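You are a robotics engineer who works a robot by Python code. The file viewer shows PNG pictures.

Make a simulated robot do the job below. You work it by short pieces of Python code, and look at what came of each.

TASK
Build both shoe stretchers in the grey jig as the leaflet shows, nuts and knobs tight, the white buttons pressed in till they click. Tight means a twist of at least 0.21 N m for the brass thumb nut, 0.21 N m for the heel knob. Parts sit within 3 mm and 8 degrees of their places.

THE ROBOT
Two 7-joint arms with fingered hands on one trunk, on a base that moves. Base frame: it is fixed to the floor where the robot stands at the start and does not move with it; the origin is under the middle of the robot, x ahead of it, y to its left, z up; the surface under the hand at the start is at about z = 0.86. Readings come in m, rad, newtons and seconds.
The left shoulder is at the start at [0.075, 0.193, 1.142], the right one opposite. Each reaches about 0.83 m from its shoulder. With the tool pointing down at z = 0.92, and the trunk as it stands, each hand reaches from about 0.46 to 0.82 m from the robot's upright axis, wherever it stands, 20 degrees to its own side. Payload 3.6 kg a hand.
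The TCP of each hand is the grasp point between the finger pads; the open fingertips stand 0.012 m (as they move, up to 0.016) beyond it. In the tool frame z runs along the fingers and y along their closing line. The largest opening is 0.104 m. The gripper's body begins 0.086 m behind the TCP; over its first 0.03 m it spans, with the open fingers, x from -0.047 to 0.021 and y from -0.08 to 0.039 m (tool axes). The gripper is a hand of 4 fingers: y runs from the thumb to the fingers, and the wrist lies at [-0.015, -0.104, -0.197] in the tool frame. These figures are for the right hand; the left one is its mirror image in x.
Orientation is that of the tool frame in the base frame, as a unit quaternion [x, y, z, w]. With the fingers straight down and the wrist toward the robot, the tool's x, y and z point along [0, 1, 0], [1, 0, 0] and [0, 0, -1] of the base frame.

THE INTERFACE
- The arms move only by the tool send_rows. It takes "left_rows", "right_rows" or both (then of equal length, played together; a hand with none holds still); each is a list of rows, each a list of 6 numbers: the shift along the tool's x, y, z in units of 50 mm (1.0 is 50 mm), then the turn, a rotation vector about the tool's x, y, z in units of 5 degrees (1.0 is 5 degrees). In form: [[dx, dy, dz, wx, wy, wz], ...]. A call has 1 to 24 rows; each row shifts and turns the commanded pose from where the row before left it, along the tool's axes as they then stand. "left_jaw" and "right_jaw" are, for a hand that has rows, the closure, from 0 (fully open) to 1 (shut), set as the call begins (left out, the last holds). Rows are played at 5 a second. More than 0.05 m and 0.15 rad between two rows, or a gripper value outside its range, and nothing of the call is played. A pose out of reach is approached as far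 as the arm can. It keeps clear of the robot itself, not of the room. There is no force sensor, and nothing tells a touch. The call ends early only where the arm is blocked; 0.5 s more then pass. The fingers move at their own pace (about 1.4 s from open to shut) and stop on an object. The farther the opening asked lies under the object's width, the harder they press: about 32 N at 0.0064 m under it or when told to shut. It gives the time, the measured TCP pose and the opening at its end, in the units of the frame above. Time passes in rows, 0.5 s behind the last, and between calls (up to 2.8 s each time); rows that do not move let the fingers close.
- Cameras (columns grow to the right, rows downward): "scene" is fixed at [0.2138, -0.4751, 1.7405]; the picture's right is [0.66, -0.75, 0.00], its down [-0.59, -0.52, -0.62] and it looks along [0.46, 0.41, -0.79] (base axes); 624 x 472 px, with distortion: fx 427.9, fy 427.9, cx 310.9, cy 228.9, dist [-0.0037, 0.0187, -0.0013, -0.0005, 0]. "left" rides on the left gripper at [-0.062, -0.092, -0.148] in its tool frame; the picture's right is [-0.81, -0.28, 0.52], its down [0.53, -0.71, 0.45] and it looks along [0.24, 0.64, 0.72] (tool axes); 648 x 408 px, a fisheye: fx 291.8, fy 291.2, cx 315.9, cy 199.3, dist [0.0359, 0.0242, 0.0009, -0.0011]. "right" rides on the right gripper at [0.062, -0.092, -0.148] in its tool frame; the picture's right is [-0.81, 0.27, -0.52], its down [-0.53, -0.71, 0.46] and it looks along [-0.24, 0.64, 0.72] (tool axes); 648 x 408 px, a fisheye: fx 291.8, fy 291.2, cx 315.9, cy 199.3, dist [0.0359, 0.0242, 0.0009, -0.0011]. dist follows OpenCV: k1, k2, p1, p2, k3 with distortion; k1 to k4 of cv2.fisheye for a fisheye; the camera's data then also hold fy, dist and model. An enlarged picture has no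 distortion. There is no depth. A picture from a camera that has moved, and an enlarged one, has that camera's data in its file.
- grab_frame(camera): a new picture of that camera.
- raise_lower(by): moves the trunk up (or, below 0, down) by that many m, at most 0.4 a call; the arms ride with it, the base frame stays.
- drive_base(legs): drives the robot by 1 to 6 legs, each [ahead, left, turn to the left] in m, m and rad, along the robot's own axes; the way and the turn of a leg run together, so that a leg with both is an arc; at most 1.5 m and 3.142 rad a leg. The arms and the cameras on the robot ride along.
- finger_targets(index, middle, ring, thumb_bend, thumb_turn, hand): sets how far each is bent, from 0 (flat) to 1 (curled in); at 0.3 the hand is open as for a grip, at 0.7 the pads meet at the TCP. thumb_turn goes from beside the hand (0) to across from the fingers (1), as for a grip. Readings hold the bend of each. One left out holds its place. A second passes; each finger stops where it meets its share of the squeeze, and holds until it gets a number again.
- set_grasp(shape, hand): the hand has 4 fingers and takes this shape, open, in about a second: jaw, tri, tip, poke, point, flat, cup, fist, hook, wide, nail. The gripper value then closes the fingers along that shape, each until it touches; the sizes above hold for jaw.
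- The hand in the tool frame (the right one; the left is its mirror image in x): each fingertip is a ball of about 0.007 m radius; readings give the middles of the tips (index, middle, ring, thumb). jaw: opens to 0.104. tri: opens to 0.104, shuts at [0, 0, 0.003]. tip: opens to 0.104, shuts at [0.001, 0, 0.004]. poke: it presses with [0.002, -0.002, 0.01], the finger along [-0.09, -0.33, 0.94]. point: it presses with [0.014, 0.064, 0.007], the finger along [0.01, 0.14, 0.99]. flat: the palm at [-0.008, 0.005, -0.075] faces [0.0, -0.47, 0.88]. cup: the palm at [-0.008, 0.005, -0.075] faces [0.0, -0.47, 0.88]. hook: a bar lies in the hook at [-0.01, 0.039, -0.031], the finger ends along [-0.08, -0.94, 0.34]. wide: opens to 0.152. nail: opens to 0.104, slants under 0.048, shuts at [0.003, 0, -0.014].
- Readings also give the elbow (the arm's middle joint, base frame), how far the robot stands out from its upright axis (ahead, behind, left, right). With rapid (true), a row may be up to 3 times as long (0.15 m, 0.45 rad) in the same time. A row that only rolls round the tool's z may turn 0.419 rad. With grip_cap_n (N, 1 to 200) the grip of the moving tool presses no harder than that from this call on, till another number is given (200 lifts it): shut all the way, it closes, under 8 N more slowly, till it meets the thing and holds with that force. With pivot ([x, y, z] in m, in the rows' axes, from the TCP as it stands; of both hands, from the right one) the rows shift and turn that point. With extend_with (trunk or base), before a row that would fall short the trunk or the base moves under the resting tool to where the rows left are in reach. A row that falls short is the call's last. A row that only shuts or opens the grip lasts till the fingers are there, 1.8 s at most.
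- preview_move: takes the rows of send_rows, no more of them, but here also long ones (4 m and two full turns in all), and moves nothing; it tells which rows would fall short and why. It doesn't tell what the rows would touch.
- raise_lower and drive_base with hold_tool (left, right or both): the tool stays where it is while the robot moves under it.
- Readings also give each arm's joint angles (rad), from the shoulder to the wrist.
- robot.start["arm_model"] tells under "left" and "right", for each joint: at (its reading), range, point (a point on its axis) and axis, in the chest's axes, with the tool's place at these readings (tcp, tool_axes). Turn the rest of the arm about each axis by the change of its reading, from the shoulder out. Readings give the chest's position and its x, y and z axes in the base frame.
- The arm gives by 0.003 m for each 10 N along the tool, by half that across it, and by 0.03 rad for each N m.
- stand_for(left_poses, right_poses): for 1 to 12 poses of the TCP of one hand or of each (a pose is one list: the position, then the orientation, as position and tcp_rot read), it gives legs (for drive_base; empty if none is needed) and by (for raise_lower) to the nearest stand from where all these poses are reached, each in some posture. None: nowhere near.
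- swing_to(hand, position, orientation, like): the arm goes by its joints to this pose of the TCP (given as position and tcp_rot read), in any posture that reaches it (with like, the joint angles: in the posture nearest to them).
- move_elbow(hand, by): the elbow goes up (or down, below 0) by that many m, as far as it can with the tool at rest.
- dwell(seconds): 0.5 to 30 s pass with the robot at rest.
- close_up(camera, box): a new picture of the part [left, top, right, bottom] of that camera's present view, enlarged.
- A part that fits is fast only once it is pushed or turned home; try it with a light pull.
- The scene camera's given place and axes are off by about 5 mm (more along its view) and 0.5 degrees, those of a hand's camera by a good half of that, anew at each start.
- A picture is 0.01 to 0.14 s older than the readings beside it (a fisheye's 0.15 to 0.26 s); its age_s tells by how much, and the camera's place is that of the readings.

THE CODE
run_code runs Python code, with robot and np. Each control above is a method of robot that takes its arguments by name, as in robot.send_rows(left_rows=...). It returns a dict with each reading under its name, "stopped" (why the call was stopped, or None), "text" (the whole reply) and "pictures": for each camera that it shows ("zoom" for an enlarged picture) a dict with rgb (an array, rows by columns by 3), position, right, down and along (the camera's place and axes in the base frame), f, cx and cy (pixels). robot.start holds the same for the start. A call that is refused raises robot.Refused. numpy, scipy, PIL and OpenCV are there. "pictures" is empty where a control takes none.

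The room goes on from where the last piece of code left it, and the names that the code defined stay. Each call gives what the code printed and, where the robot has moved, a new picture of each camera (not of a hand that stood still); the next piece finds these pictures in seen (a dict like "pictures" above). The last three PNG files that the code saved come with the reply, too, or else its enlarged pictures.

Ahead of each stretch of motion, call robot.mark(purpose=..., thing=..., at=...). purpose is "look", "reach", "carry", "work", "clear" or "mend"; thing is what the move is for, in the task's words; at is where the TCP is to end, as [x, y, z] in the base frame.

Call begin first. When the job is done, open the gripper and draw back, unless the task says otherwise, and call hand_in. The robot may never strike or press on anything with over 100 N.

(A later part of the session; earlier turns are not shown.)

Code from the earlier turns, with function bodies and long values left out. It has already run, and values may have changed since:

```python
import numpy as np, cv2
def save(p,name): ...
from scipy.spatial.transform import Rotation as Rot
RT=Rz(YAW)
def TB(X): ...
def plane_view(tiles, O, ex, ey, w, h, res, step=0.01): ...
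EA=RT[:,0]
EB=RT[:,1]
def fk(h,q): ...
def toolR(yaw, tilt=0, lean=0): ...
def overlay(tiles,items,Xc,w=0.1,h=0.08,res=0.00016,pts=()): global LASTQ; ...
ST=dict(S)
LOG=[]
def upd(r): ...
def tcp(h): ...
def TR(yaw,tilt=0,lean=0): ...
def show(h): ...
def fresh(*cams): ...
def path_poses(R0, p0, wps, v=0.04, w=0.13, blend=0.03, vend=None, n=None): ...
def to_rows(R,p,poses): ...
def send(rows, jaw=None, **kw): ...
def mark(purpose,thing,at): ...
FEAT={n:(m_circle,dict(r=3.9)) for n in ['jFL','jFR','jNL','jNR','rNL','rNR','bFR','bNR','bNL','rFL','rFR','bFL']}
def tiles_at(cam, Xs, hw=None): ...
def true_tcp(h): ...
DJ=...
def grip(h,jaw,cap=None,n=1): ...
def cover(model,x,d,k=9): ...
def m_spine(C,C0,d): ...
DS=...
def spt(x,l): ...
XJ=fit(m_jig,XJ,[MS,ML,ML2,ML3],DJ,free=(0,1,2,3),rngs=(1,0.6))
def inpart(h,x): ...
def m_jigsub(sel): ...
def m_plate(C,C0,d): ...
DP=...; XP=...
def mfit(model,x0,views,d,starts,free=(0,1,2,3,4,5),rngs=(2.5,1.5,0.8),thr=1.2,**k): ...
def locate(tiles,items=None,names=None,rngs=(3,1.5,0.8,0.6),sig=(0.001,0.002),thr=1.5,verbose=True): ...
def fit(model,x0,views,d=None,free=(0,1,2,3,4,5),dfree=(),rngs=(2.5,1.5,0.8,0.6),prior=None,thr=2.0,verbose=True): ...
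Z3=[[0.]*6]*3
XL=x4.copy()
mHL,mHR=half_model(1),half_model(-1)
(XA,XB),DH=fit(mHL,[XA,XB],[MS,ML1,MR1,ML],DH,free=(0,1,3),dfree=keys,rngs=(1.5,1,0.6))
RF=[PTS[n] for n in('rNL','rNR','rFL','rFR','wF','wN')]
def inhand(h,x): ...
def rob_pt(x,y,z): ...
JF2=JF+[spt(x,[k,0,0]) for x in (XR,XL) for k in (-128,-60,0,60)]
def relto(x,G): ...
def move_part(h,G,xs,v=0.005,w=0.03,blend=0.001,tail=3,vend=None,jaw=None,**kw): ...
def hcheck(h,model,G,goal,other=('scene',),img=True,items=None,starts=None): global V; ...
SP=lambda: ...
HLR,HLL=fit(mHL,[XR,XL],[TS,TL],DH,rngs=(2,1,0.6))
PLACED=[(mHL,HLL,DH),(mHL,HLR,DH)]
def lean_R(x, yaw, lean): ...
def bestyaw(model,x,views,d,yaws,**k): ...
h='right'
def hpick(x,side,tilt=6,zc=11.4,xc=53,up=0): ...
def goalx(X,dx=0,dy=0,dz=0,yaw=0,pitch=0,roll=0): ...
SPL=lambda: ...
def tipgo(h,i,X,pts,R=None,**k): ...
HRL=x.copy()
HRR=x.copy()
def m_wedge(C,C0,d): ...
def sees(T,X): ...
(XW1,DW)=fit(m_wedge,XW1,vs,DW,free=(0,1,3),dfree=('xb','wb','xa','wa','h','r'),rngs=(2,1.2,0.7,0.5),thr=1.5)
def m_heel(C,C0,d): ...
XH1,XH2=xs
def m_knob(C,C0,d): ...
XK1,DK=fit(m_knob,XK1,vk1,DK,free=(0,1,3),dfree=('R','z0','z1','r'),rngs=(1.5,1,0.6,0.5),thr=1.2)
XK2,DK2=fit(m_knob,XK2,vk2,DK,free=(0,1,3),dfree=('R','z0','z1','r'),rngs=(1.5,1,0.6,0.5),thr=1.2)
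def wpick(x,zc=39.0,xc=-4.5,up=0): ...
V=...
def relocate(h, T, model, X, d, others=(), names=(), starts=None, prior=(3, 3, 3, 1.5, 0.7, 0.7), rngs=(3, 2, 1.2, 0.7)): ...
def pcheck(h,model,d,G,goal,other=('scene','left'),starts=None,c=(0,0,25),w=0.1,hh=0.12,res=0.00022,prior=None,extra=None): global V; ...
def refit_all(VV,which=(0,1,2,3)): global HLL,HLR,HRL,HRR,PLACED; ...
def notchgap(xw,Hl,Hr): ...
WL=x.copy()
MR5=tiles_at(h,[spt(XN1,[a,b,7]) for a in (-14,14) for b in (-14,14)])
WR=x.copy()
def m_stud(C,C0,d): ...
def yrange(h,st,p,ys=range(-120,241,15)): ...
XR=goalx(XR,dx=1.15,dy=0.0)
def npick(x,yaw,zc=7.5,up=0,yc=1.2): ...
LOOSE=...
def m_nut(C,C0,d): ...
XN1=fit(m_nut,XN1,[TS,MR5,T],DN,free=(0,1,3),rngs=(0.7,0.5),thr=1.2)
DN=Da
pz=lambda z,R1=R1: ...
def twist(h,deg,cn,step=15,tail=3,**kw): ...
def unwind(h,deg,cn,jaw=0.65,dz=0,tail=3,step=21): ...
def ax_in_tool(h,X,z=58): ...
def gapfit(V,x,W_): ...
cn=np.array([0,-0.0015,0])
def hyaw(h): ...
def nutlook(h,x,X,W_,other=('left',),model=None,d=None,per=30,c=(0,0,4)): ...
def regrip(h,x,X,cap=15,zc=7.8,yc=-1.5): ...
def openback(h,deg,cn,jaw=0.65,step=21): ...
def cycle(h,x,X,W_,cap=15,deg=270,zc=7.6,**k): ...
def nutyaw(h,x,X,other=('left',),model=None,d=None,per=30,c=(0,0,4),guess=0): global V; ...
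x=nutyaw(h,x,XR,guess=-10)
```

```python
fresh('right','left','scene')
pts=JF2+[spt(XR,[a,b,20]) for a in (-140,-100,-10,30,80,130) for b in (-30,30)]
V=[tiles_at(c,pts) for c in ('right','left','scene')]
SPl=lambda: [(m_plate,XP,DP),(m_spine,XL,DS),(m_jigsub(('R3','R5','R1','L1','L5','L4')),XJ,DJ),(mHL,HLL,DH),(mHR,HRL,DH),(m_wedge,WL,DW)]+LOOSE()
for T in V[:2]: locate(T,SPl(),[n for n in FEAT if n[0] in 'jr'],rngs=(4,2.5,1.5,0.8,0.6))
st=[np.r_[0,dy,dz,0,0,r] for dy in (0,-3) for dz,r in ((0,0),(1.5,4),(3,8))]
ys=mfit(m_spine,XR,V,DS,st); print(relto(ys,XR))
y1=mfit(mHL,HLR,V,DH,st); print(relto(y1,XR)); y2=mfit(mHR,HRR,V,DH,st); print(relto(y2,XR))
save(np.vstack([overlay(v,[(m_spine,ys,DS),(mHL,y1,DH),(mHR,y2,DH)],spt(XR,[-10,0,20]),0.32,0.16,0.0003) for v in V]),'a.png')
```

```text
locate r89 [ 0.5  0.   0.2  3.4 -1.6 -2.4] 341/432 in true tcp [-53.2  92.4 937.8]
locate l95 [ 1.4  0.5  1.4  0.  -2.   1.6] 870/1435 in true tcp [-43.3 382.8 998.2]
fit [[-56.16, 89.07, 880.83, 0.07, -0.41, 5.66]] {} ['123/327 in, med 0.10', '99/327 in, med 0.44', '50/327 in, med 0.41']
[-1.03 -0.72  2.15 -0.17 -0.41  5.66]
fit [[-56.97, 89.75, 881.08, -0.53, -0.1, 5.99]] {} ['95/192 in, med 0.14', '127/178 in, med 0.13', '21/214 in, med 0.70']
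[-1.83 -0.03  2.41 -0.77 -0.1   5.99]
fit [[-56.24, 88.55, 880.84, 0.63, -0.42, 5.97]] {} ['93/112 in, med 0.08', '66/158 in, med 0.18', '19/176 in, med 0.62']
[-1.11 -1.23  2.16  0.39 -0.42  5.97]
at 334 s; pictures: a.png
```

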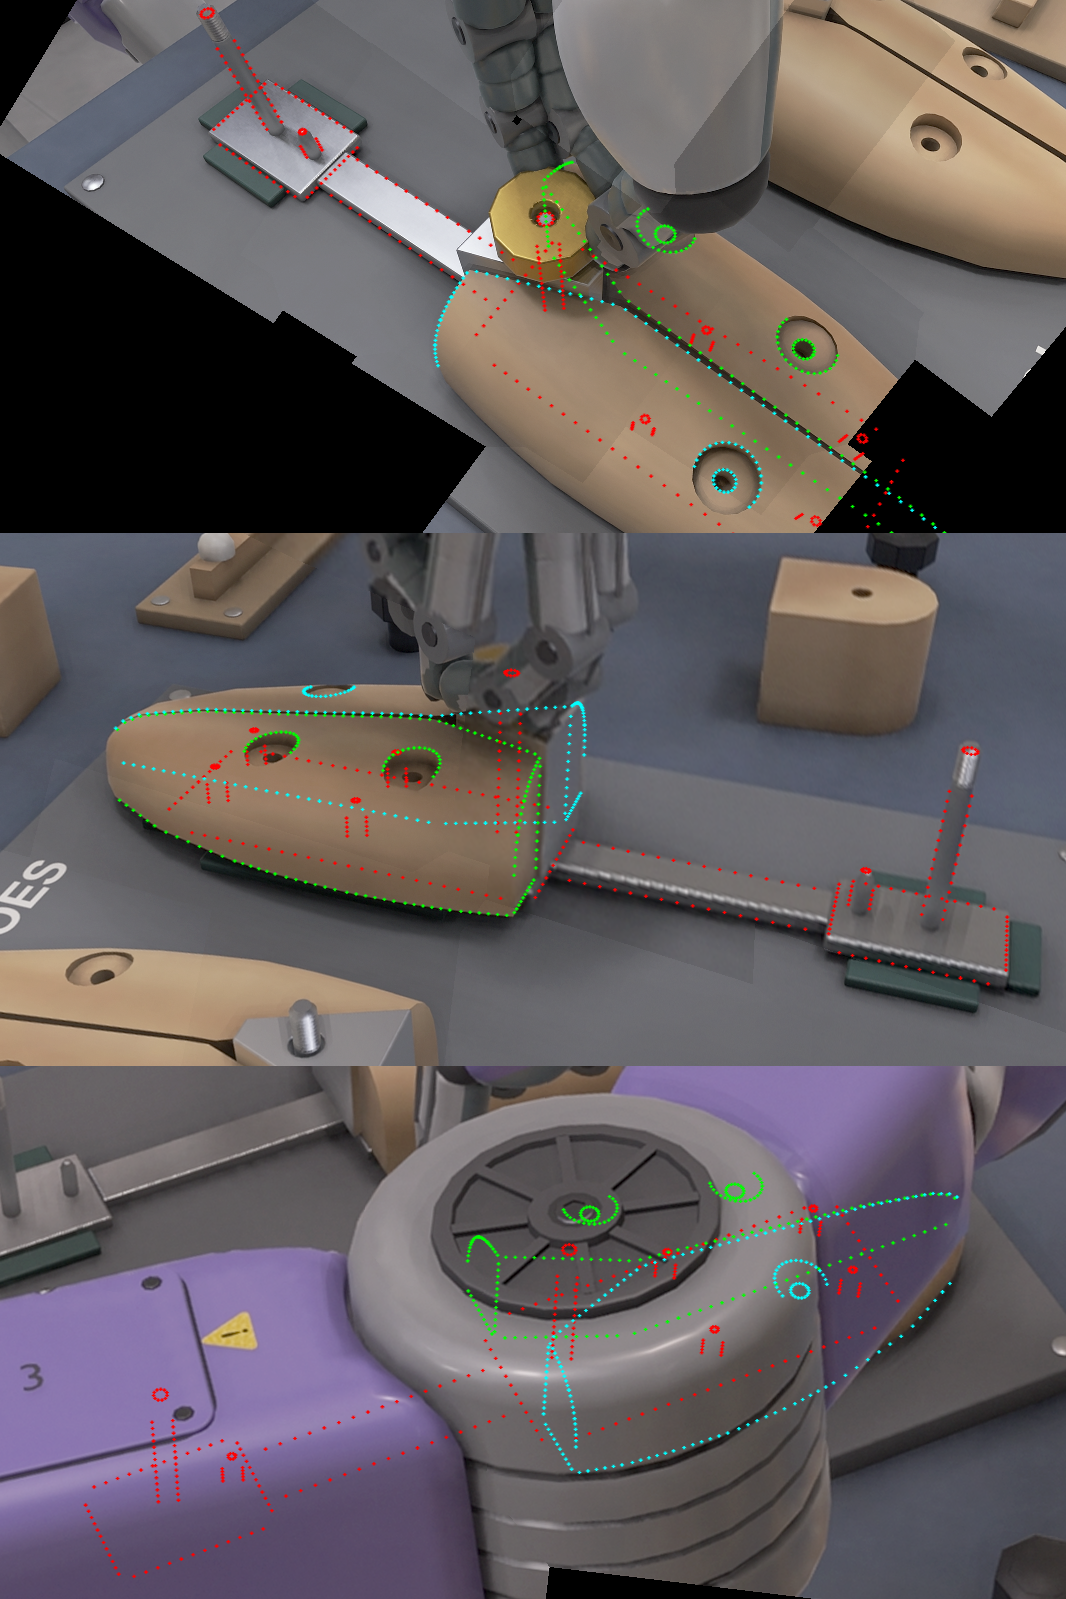

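```python
mark('mend','brass thumb nut',true_tcp(h)[1])
y0=hyaw(h); r0=dict(ST)
grip(h,0.6,n=3)
fresh('right','left','scene')
V=[tiles_at(c,pts) for c in ('right','left')]
for T in V[:2]: locate(T,SPl(),[n for n in FEAT if n[0] in 'jr'],rngs=(4,2.5,1.5,0.8,0.6))
print('yaw',y0,hyaw(h))
st=[np.r_[dx,dy,0,0,0,0] for dy in (0,-1) for dx in (0,-1)]
ys=mfit(m_spine,XR,V,DS,st); print(relto(ys,XR))
y1=mfit(mHL,HLR,V,DH,st); print(relto(y1,XR)); y2=mfit(mHR,HRR,V,DH,st); print(relto(y2,XR))
yw=mfit(m_wedge,WR,V,DW,st); print(relto(yw,XR))
x=mfit(m_nut,goalx(XR,dz=46.2,yaw=2),V,DN,[np.r_[dx,0,0,dy,0,0] for dy in (0,8,-8,15) for dx in (0,-1)],prior=[3,3,3,8,1,1]); print(relto(x,XR))
save(np.vstack([overlay(v,[(m_spine,ys,DS),(mHL,y1,DH),(mHR,y2,DH),(m_nut,x,DN)],spt(XR,[-10,0,20]),0.32,0.16,0.0003) for v in V]),'a.png')
```

```text
right tcp [-56.2  91.  936.2] yaw,tilt,side [155.58  -0.15  -0.05] w 0.0438 bend [0.54, 0.54, 0.95, 0.52, 1.0] q [2.187, 0.339, -1.733, 1.229, 2.313, -1.649, -1.843] t 336.4
[[0.0081, 0.0271, 0.0037], [-0.008, 0.0278, 0.004], [-0.0252, -0.0074, -0.0563], [-0.0003, -0.0291, 0.002]]
locate r90 [-0.1 -0.4 -1.   1.5  0.1 -1.9] 299/408 in true tcp [-56.2  90.5 936.8]
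locate l96 [ 2.   0.3  1.4 -0.3 -0.5  3.1] 874/1397 in true tcp [-44.  382.5 998.5]
yaw 155.63573992946505 155.5974407166309
fit [[-56.18, 89.06, 878.28, -0.07, 0.15, 0.19]] {} ['111/327 in, med 0.14', '85/327 in, med 0.44']
[-1.04 -0.72 -0.4  -0.31  0.15  0.19]
fit [[-57.11, 90.12, 878.84, -0.48, 0.22, 0.31]] {} ['79/192 in, med 0.16', '134/178 in, med 0.09']
[-1.98  0.34  0.16 -0.72  0.22  0.31]
fit [[-56.24, 89.23, 878.56, 0.57, -0.04, 0.43]] {} ['115/148 in, med 0.07', '70/158 in, med 0.10']
[-1.1  -0.56 -0.12  0.33 -0.04  0.43]
fit [[-54.75, 87.19, 879.45, -2.57, -0.94, -2.01]] {} ['47/118 in, med 0.12', '36/128 in, med 0.55']
[ 0.38 -2.6   0.77 -2.81 -0.94 -2.01]
fit [[-55.8, 89.36, 925.12, 2.41, -0.64, 0.58]] {} ['60/83 in, med 0.12', '38/83 in, med 0.30']
[-0.66 -0.42 46.44  2.17 -0.64  0.58]
at 336 s; pictures: scene, right, a.png
```

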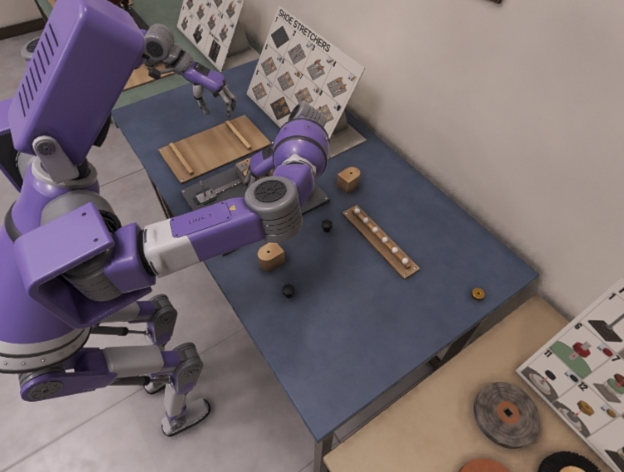

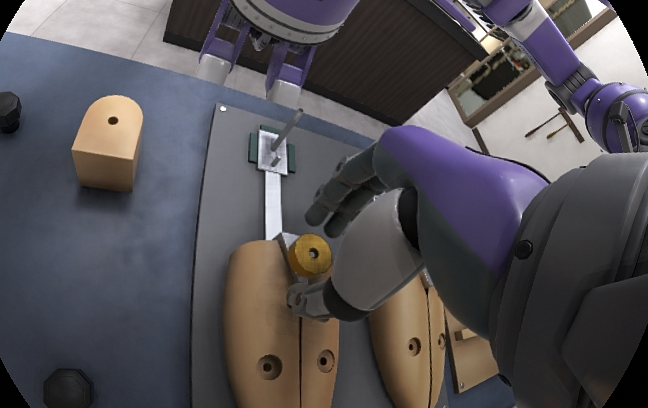

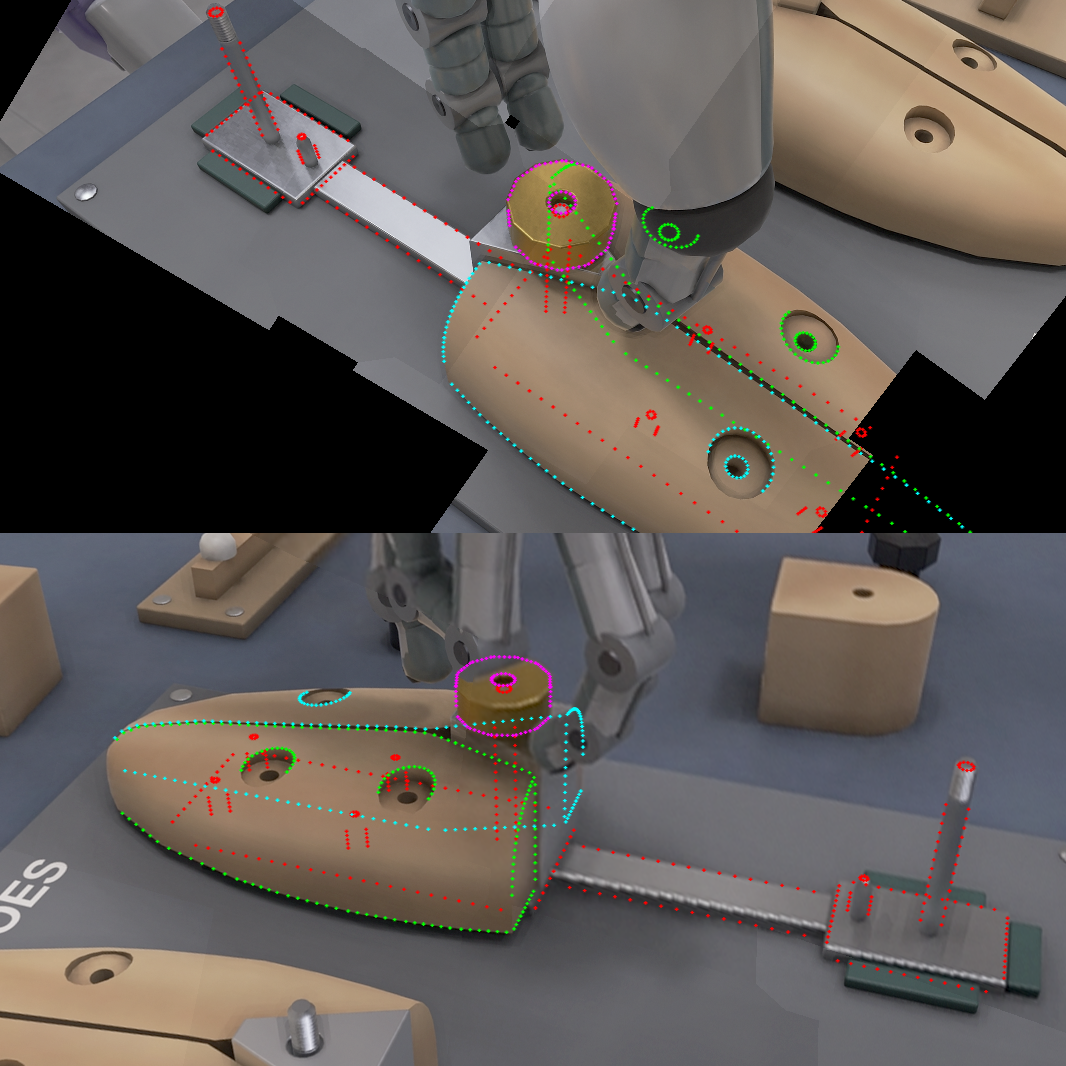

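```python
XR=np.r_[ys[:2],878.68,ys[3],0,0]; HLR=y1; HRR=y2; PLACED[1+0]=PLACED[1]
WR=fit(m_wedge,goalx(XR,dx=0.4,yaw=-3.2),V,DW,free=(0,1,3),rngs=(1.5,0.8,0.5),thr=1.2); print(relto(WR,XR))
PLACED[:]=[(mHL,HLL,DH),(mHR,HRL,DH),(mHL,HLR,DH),(mHR,HRR,DH),(m_wedge,WL,DW),(m_wedge,WR,DW)]
def ryaw(h): y=RT.T@tcp(h)[0][:,1]; return np.degrees(np.arctan2(y[1],y[0]))
def fkyaw(h):
    Rc=np.array(ST['chest axes']).T; R=Rc@fk(h,np.array(ST[h+'_joint angles']))[1] if np.shape(fk(h,np.array(ST[h+'_joint angles']))[1])==(3,3) else Rc@fk(h,np.array(ST[h+'_joint angles']))[0]
    y=RT.T@R[:,1]; return np.degrees(np.arctan2(y[1],y[0]))
def gauge(h,tag=''):
    fresh(h); T=tiles_at(h,list(JF2)+[spt(X,[0,0,15]) for X in (XK1,XK2,XH1,XH2)]+RF)
    locate(T,SPg(),[n for n in FEAT if n[0] in 'jr'],rngs=(4,2.5,1.5,0.8,0.6),verbose=False)
    print(tag,'vision yaw %.2f reading %.2f fk %.2f'%(hyaw(h),ryaw(h),fkyaw(h)),np.round(TB(true_tcp(h)[1])*1000,1),ST[h+'_fingertips']); return hyaw(h)
SPg=SPl
R,p=true_tcp(h); xn=np.r_[XR[:2]+[0.2,0.1],x[2:]]
R1=TR(167.4); p1=spt(xn,[0,0,8.2])-R1@np.array([0,-0.0015,0.0036])
mark('work','brass thumb nut',p1)
send({h:to_rows(R,p,path_poses(R,p,[(p1,R1)],v=0.005))+Z3},{h:0.65}); gauge(h,'open'); print(inpart(h,np.r_[xn[:3],167.4,0,0]))
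grip(h,1.0,cap=200,n=3); gauge(h,'gripped')
twist(h,7,cn,step=3.5); gauge(h,'7'); x=nutyaw(h,x,XR)
```

```text
fit [[-55.88, 89.07, 878.68, -3.67, 0.0, 0.0]] {} ['44/118 in, med 0.21', '25/128 in, med 0.79']
[ 0.3   0.01  0.   -3.61  0.    0.  ]
open vision yaw 167.54 reading 167.49 fk 167.50 [-57.2  89.8 937. ] [[0.0096, 0.0259, 0.0037], [-0.009, 0.0253, 0.0035], [-0.0255, -0.0066, -0.0544], [-0.0002, -0.027, 0.003]]
[[ 27.2   9.3   8.2]
 [ 26.7  -9.3   8.3]
 [ -5.2 -25.9  66.2]
 [-25.6  -0.6   8.9]]
right tcp [-57.5  88.6 937.2] yaw,tilt,side [167.43  -0.16  -0.04] w 0.0163 bend [0.64, 0.64, 1.0, 0.62, 1.0] q [2.176, 0.279, -1.721, 1.175, 2.267, -1.77, -2.005] t 339.6
[[0.0073, 0.0149, 0.0041], [-0.0096, 0.015, 0.0036], [-0.0249, -0.0058, -0.0636], [0.0015, -0.0178, 0.003]]
gripped vision yaw 167.49 reading 167.43 fk 167.49 [-57.   89.1 936.5] [[0.0073, 0.0149, 0.0041], [-0.0096, 0.015, 0.0036], [-0.0249, -0.0058, -0.0636], [0.0015, -0.0178, 0.003]]
right tcp [-57.9  90.1 936.4] yaw,tilt,side [160.45  -0.15  -0.05] w 0.0151 bend [0.65, 0.67, 1.0, 0.62, 1.0] q [2.171, 0.314, -1.726, 1.206, 2.29, -1.696, -1.913] t 341.1
7 vision yaw 160.54 reading 160.45 fk 160.54 [-56.8  89.9 936.2] [[0.01, 0.0143, 0.0044], [-0.0141, 0.0122, 0.003], [-0.0254, -0.0043, -0.0655], [-0.0001, -0.0168, 0.0016]]
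fit [[-56.29, 89.53, 924.6, 8.22, -0.64, 0.58]] {} ['44/83 in, med 0.21', '53/83 in, med 0.17']
rel [-0.11  0.47 45.92  8.29 -0.64  0.58] hand yaw 160.5 [[0.01, 0.0143, 0.0044], [-0.0141, 0.0122, 0.003], [-0.0254, -0.0043, -0.0655], [-0.0001, -0.0168, 0.0016]]
at 341 s; pictures: scene, right, a.png
```

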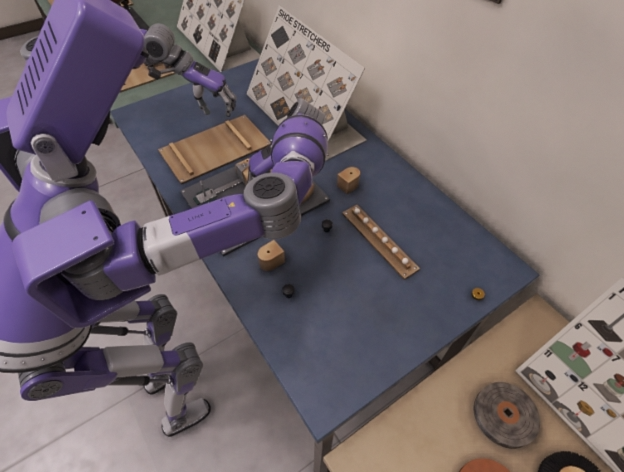

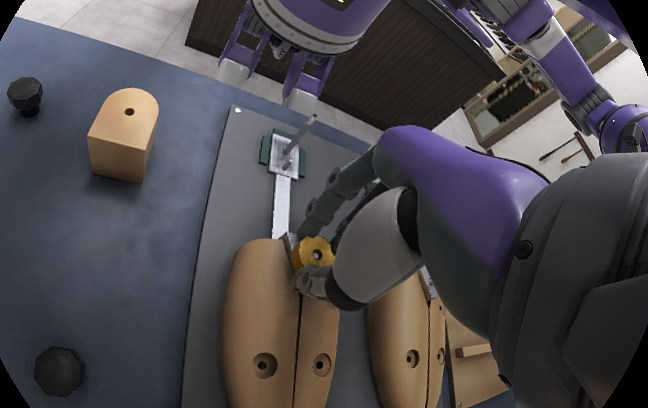

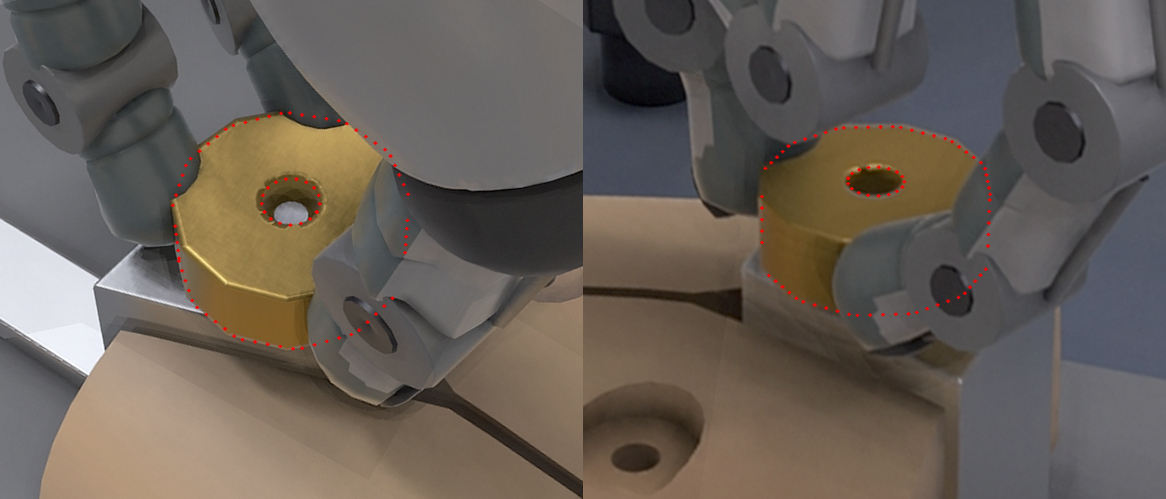

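```python
HIST=[('t341',V,x.copy())]
def nuttop(T,x,hh=None,s=0.036,res=0.00006):
    O=spt(x,[0,0,DN['h'] if hh is None else hh]); return plane_view(T,O,-EB,EA,s,s,res,step=0)
def enh(im):
    g=cv2.cvtColor(im,cv2.COLOR_RGB2GRAY).astype(np.float32); d=cv2.GaussianBlur(g,(0,0),1.5)-cv2.GaussianBlur(g,(0,0),10); return np.repeat(np.clip(128+d*22,0,255).astype(np.uint8)[...,None],3,2)
a=nuttop(V[0],x); b=nuttop(MR5,XN1); c=nuttop(T if False else V[1],x)
save(np.vstack([np.hstack([a,b,c]),np.hstack([enh(a),enh(b),enh(c)])]),'a.png')
for r in LOG[-16:]:
    Rc=np.array(r['chest axes']).T; Rf=Rc@fk('right',np.array(r['right_joint angles']))[1] if np.shape(fk('right',np.zeros(7))[1])==(3,3) else Rc@fk('right',np.array(r['right_joint angles']))[0]
    Rr=Rot.from_quat(r['right_tcp_rot']).as_matrix()
    f=lambda R: np.round(Rot.from_matrix(RT.T@R@toolR(0).T).as_euler('ZYX',degrees=True),2)
    print(r['time'],f(Rr),f(Rf),r['right_width'],np.round(np.array(r['right_fingertips'])[[0,1,3]]*1000,1).tolist())
```

```text
300.4 [-164.47   -0.16   -0.  ] [-164.36   -0.09   -0.11] 0.0186 [[8.9, 15.8, 3.8], [-10.1, 15.9, 3.7], [-0.5, -18.4, 3.2]]
304.2 [-74.34  -0.12   0.23] [-74.42  -0.16   0.21] 0.0178 [[8.8, 14.3, 4.0], [-8.9, 14.7, 3.3], [-2.1, -18.6, 3.8]]
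309.1 [-164.47   -0.08    0.08] [-164.39   -0.1     0.03] 0.036 [[8.8, 25.4, 4.6], [-8.7, 25.1, 3.7], [0.3, -25.9, 3.6]]
310.8 [-164.47   -0.08    0.08] [-164.42   -0.22    0.13] 0.0198 [[9.1, 16.0, 3.7], [-9.0, 15.1, 4.9], [-0.2, -18.2, 3.8]]
314.5 [-73.77  -0.12   0.34] [-73.89  -0.13   0.3 ] 0.0185 [[8.4, 14.9, 3.4], [-10.0, 12.8, 3.1], [-1.7, -19.4, 3.3]]
319.5 [-164.47   -0.16    0.16] [-164.51   -0.06   -0.04] 0.0366 [[8.0, 24.4, 4.1], [-8.5, 26.7, 3.9], [0.3, -27.0, 2.2]]
321.2 [-164.47   -0.08    0.24] [-164.52   -0.13    0.12] 0.0202 [[7.7, 13.9, 4.1], [-9.1, 13.9, 4.2], [-0.3, -21.6, 2.6]]
325.1 [-74.45  -0.23  -0.35] [-74.54  -0.2   -0.34] 0.0167 [[9.6, 13.2, 2.9], [-8.5, 11.5, 3.7], [-6.2, -18.9, 2.8]]
330.1 [-164.47   -0.16   -0.  ] [-164.43   -0.17   -0.03] 0.0364 [[9.0, 25.1, 3.6], [-9.2, 25.0, 4.1], [0.0, -25.9, 2.6]]
331.8 [-164.55    0.      0.  ] [-164.51   -0.07   -0.08] 0.0185 [[8.9, 15.1, 3.1], [-10.1, 15.1, 4.0], [-0.3, -17.4, 2.6]]
333.1 [176.01  -0.2    0.28] [176.09  -0.09   0.22] 0.0157 [[7.9, 13.9, 3.1], [-16.0, 12.7, 2.7], [-6.9, -16.3, 1.3]]
334.4 [155.48   0.1   -0.21] [155.33   0.09  -0.17] 0.0129 [[2.8, 15.6, 2.9], [-8.8, 0.2, -0.7], [-3.0, -13.2, 1.4]]
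336.4 [155.58   0.15  -0.05] [155.5    0.12  -0.06] 0.0438 [[8.1, 27.1, 3.7], [-8.0, 27.8, 4.0], [-0.3, -29.1, 2.0]]
337.7 [167.49   0.16  -0.04] [167.5    0.1   -0.13] 0.0356 [[9.6, 25.9, 3.7], [-9.0, 25.3, 3.5], [-0.2, -27.0, 3.0]]
339.6 [167.43   0.16  -0.04] [167.5    0.04   0.05] 0.0163 [[7.3, 14.9, 4.1], [-9.6, 15.0, 3.6], [1.5, -17.8, 3.0]]
341.1 [160.45   0.15  -0.05] [160.54   0.08  -0.15] 0.0151 [[10.0, 14.3, 4.4], [-14.1, 12.2, 3.0], [-0.1, -16.8, 1.6]]
at 341 s; pictures: a.png
```

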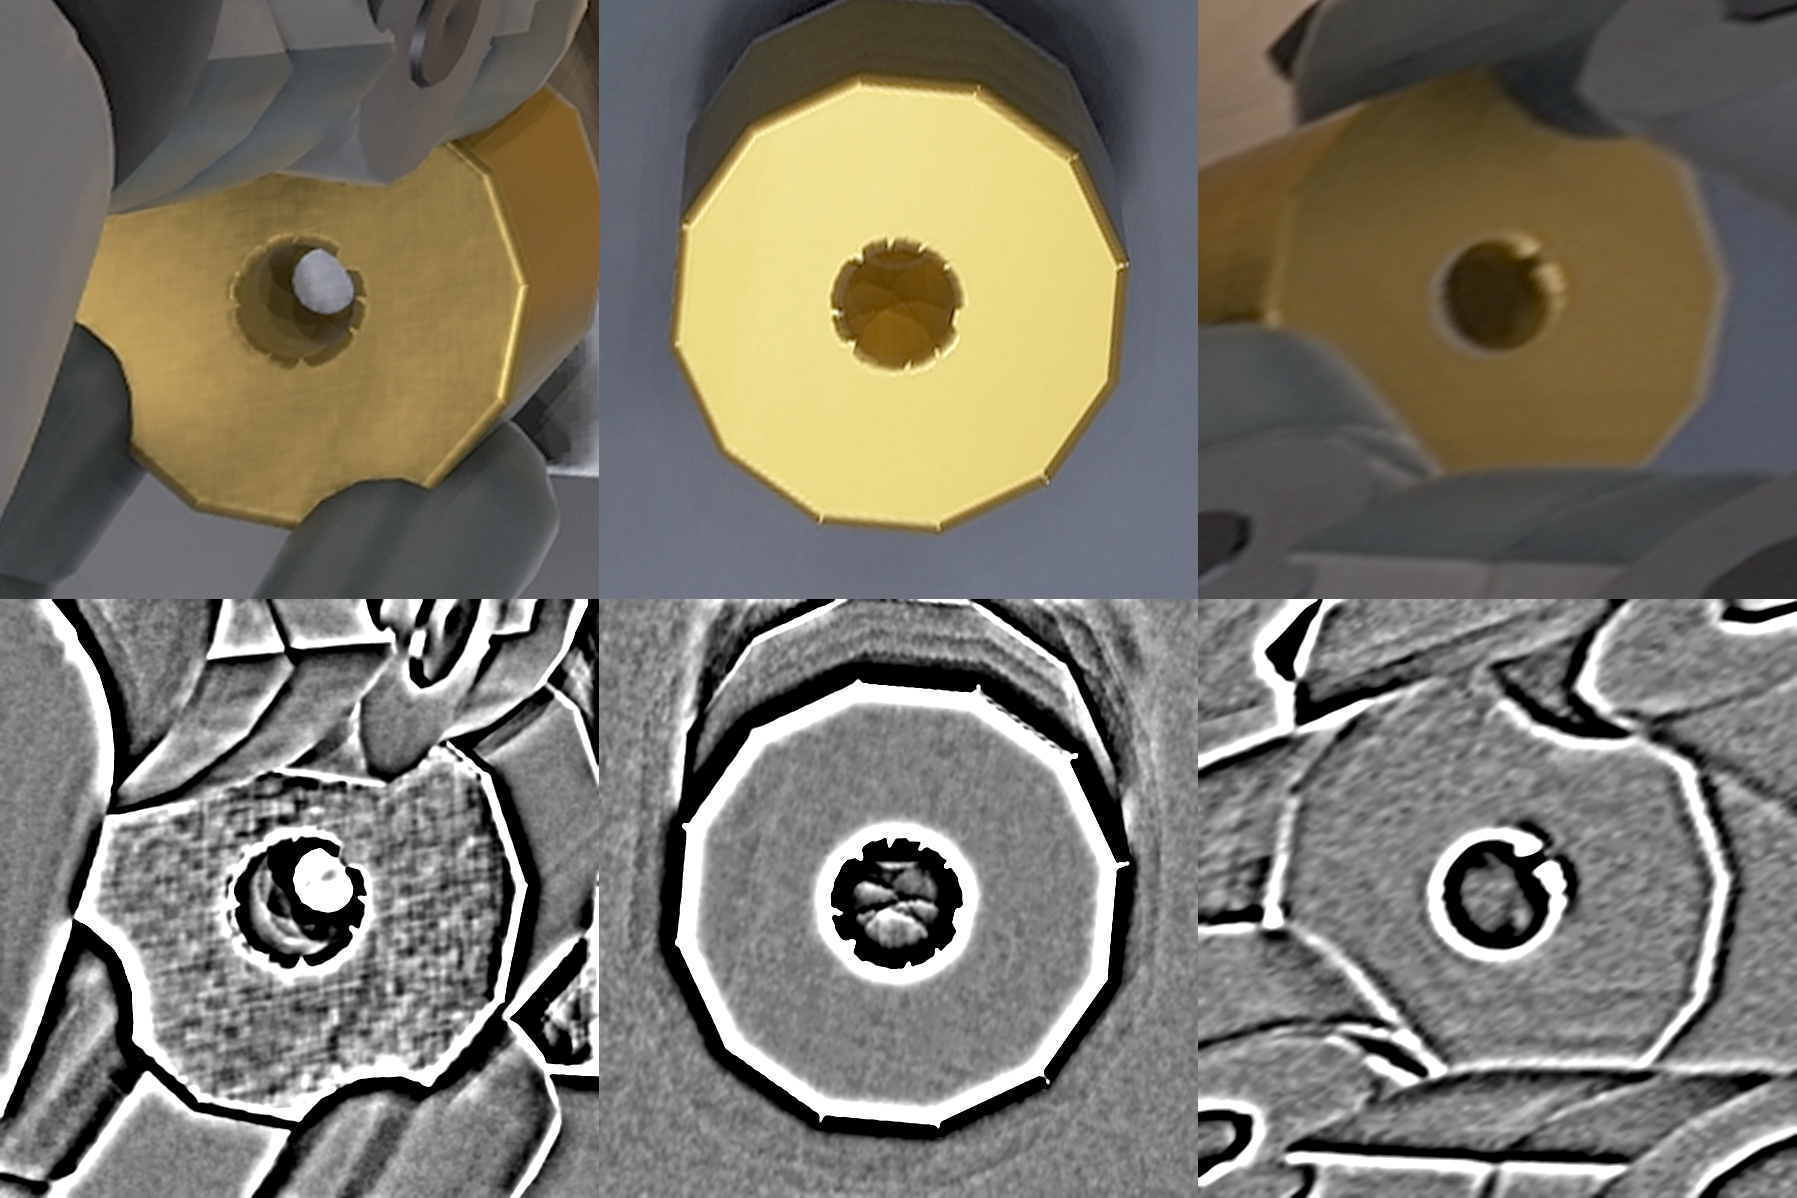

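```python
def polyyaw(T,x,R_=None,hh=None,n=12):
    # angle of the polygon's corners from the rectified top face
    im=nuttop(T,x,hh).astype(np.float32); res=0.06; R_=R_ or DN['R']
    g=[cv2.Sobel(cv2.GaussianBlur(im,(0,0),1.5),cv2.CV_32F,*k) for k in ((1,0),(0,1))]
    jj,ii=np.meshgrid(np.arange(im.shape[1])-im.shape[1]/2,np.arange(im.shape[0])-im.shape[0]/2); r=np.hypot(jj,ii)*res; ph=np.arctan2(-ii,jj)
    k=np.argmax(g[0]**2+g[1]**2,2)[...,None]; gx=np.take_along_axis(g[0],k,2)[...,0]; gy=-np.take_along_axis(g[1],k,2)[...,0]
    th=np.arctan2(gy,gx); m=np.hypot(gx,gy); dd=np.abs((th-ph+np.pi/2)%np.pi-np.pi/2)
    w=np.minimum(m,60)*((r>R_*np.cos(np.pi/n)-1.0)&(r<R_+0.4)&(dd<np.pi/n*1.25)&(m>12))
    z=(w*np.exp(1j*n*th)).sum()/w.sum(); return round(((np.degrees(np.angle(z))/n)-90-180/n)%(360/n),1),round(abs(z),2)
print(polyyaw(V[0],x),polyyaw(V[1],x),polyyaw(MR5,XN1))
yfree=160.5
for k in range(2):
    twist(h,6,cn,step=3); yfree-=6; gauge(h,'free %.1f'%yfree)
    T=tiles_at(h,list(cover(m_nut,x,DN,4))); HIST.append((ST['time'],[T],x.copy())); print('nut',polyyaw(T,x),'lag',round(fkyaw(h)-yfree,2))
    if fkyaw(h)-yfree>0.5: break
save(np.hstack([nuttop(t[1][0],x) for t in HIST]),'a.png')
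```

```text
(np.float32(3.0), np.float32(0.47)) (np.float32(3.4), np.float32(0.37)) (np.float32(9.9), np.float32(0.72))
right tcp [-55.7  90.  936.3] yaw,tilt,side [153.94  -0.14  -0.31] w 0.0136 bend [0.65, 0.66, 1.0, 0.62, 1.0] q [2.168, 0.353, -1.716, 1.244, 2.297, -1.63, -1.817] t 342.5
free 154.5 vision yaw 154.14 reading 153.94 fk 153.89 [-56.2  91.7 936.3] [[0.0132, 0.0131, 0.0038], [-0.0103, 0.0122, 0.0024], [-0.0254, -0.0043, -0.0655], [-0.0005, -0.0174, 0.0029]]
nut (np.float32(3.9), np.float32(0.53)) lag -0.61
right tcp [-56.9  90.8 936.8] yaw,tilt,side [148.34   0.23  -0.34] w 0.0137 bend [0.64, 0.65, 1.0, 0.62, 1.0] q [2.161, 0.386, -1.705, 1.276, 2.304, -1.58, -1.735] t 344.0
free 148.5 vision yaw 148.25 reading 148.34 fk 148.37 [-56.4  91.5 936.4] [[0.0097, 0.0147, 0.0039], [-0.0099, 0.014, 0.0033], [-0.0254, -0.0043, -0.0655], [-0.0023, -0.0176, 0.0022]]
nut (np.float32(4.1), np.float32(0.49)) lag -0.13
at 344 s; pictures: scene, right, a.png
```

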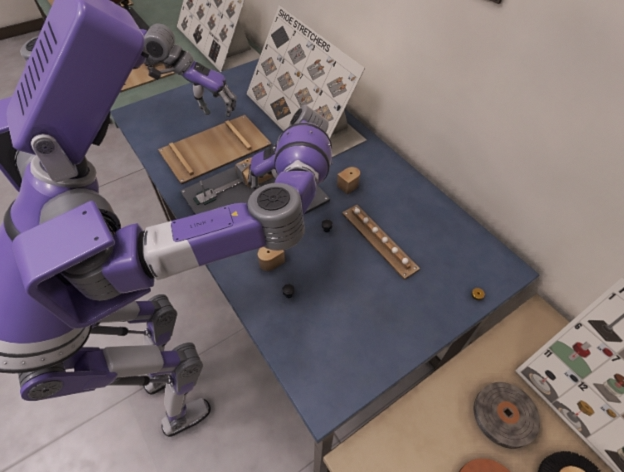

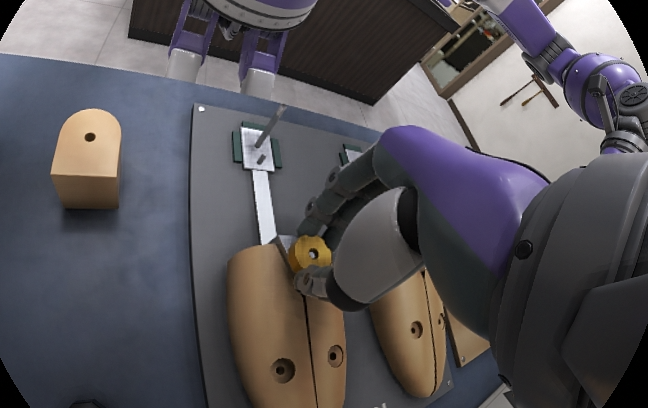

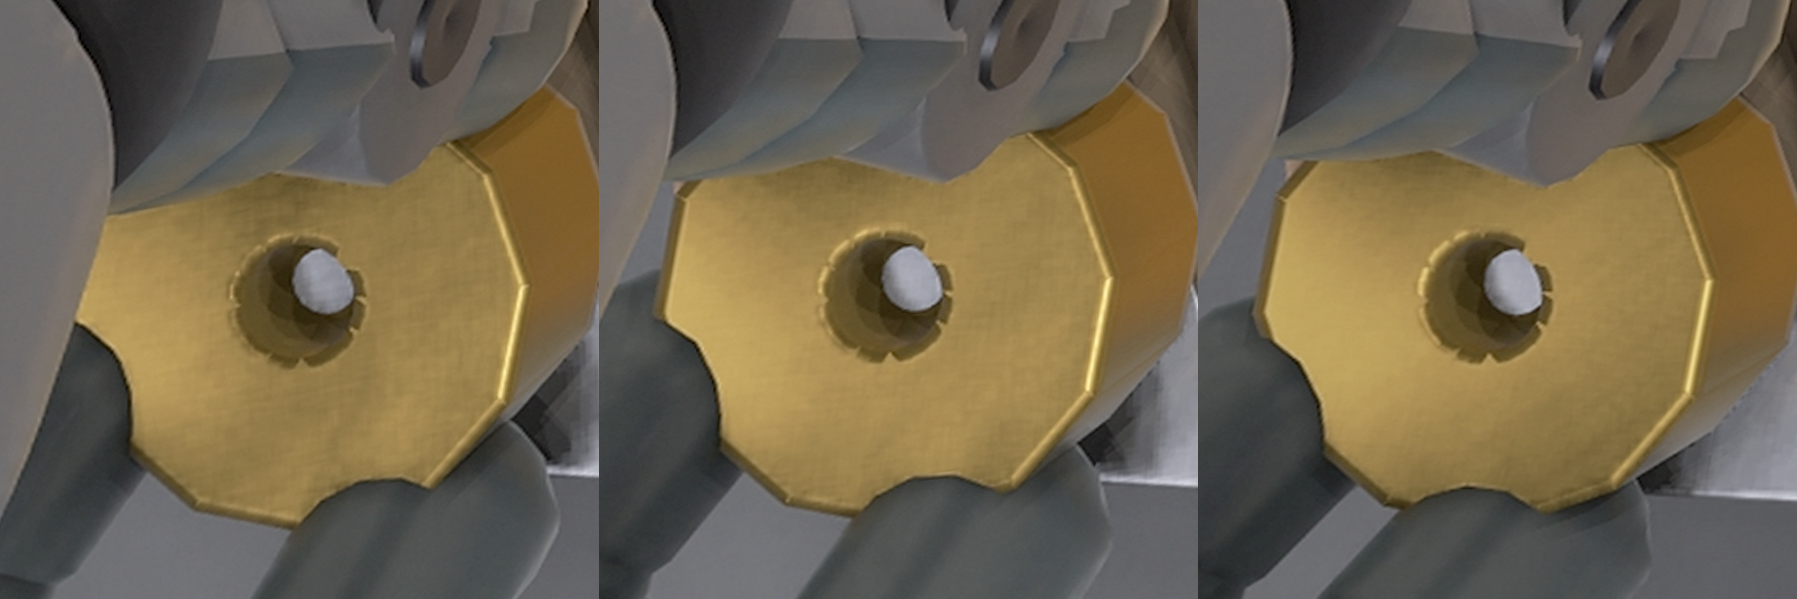

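```python
grip(h,0.62,n=2); gauge(h,'released')
x=nutyaw(h,x+[0,0,0,3.5-x[3],0,0],XR); T=V[0]; ny=polyyaw(T,x)[0]; print('nut',ny); HIST.append((ST['time'],V,x.copy()))
Y=15+ny+120+7; R1=TR(Y); p1=spt(x,[0,0,8.3])-R1@np.array([-0.00465,-0.0008,0.0036]); R,p=true_tcp(h)
send({h:to_rows(R,p,path_poses(R,p,[(p1,R1)],v=0.004))+Z3}); gauge(h,'set'); print(inpart(h,np.r_[x[:3],Y,0,0]))
```

```text
right tcp [-57.6  90.1 936.4] yaw,tilt,side [148.45   0.17  -0.19] w 0.0398 bend [0.54, 0.55, 0.95, 0.54, 1.0] q [2.161, 0.386, -1.707, 1.278, 2.302, -1.581, -1.735] t 345.5
[[0.0082, 0.0262, 0.0037], [-0.0089, 0.0261, 0.0045], [-0.0254, -0.007, -0.056], [-0.0007, -0.0283, 0.003]]
released vision yaw 148.47 reading 148.45 fk 148.53 [-57.1  90.7 936.3] [[0.0082, 0.0262, 0.0037], [-0.0089, 0.0261, 0.0045], [-0.0254, -0.007, -0.056], [-0.0007, -0.0283, 0.003]]
fit [[-56.07, 89.55, 924.71, 4.31, -0.64, 0.58]] {} ['72/88 in, med 0.12', '55/88 in, med 0.19']
rel [ 0.11  0.49 46.03  4.38 -0.64  0.58] hand yaw 148.4 [[0.0082, 0.0262, 0.0037], [-0.0089, 0.0261, 0.0045], [-0.0254, -0.007, -0.056], [-0.0007, -0.0283, 0.003]]
nut 3.6
set vision yaw 145.84 reading 145.88 fk 145.80 [-59.9  86.2 937.4] [[0.0082, 0.0262, 0.0037], [-0.0089, 0.0261, 0.0045], [-0.0254, -0.007, -0.056], [-0.0007, -0.0283, 0.003]]
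[[ 27.4  13.2   8.9]
 [ 27.4  -3.8   7.9]
 [ -5.2 -20.9  68.6]
 [-27.    4.1   9.9]]
at 347 s; pictures: scene, right, a.png
```

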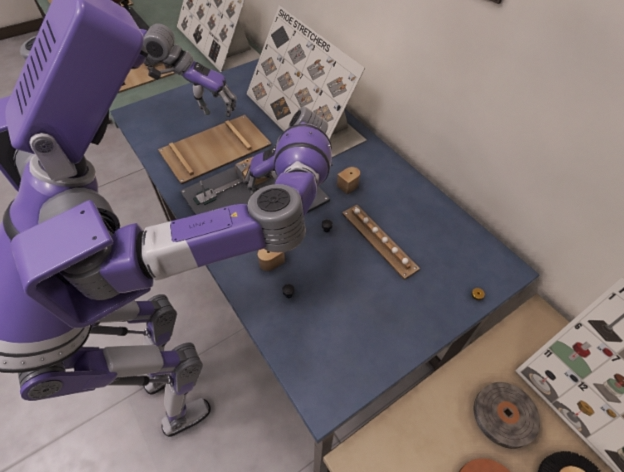

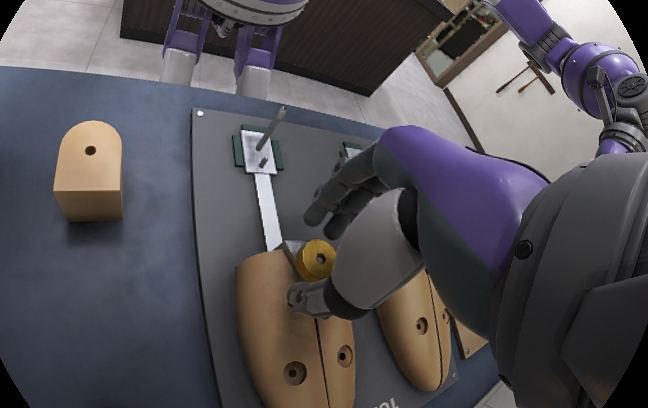

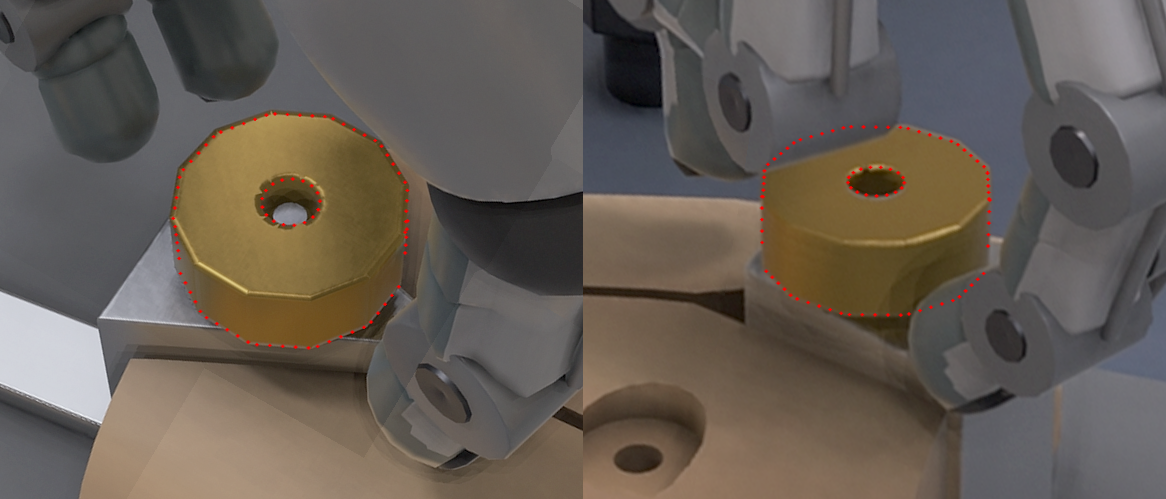

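```python
r=upd(robot.finger_targets(middle=0.67,thumb_bend=0.66,hand=h)); show(h); print(ST[h+'_fingertips'])
r=upd(robot.dwell(seconds=0.6)); show(h)
gauge(h,'pinch'); x2=nutyaw(h,x,XR); print('nut',polyyaw(V[0],x2),inpart(h,np.r_[x2[:3],Y,0,0])); HIST.append((ST['time'],V,x2.copy()))
save(np.hstack([nuttop(t[1][0],t[2]) for t in HIST[-2:]]),'b.png')
```

```text
right tcp [-58.5  85.6 940. ] yaw,tilt,side [145.62  -0.54   0.2 ] w 0.0302 bend [0.54, 0.6, 0.95, 0.66, 1.0] q [2.175, 0.414, -1.726, 1.316, 2.307, -1.541, -1.691] t 348.1
[[0.0082, 0.0262, 0.0037], [-0.0122, 0.018, 0.0066], [-0.0254, -0.007, -0.056], [0.0013, -0.017, 0.004]]
right tcp [-58.5  85.6 940. ] yaw,tilt,side [145.62  -0.54   0.2 ] w 0.0302 bend [0.54, 0.6, 0.95, 0.66, 1.0] q [2.175, 0.415, -1.724, 1.316, 2.307, -1.539, -1.691] t 348.7
pinch vision yaw 145.59 reading 145.62 fk 145.49 [-58.8  86.3 938.4] [[0.0082, 0.0262, 0.0037], [-0.0122, 0.018, 0.0066], [-0.0254, -0.007, -0.056], [0.0013, -0.017, 0.004]]
fit [[-56.15, 89.67, 924.59, 5.22, -0.64, 0.58]] {} ['47/88 in, med 0.16', '50/83 in, med 0.16']
rel [ 0.02  0.61 45.91  5.29 -0.64  0.58] hand yaw 145.6 [[0.0082, 0.0262, 0.0037], [-0.0122, 0.018, 0.0066], [-0.0254, -0.007, -0.056], [0.0013, -0.017, 0.004]]
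nut (np.float32(3.4), np.float32(0.59)) [[ 26.   13.1  10.1]
 [ 17.8  -7.3   7.2]
 [ -6.9 -20.5  69.9]
 [-17.2   6.2  10. ]]
at 349 s; pictures: scene, right, a.png, b.png
```

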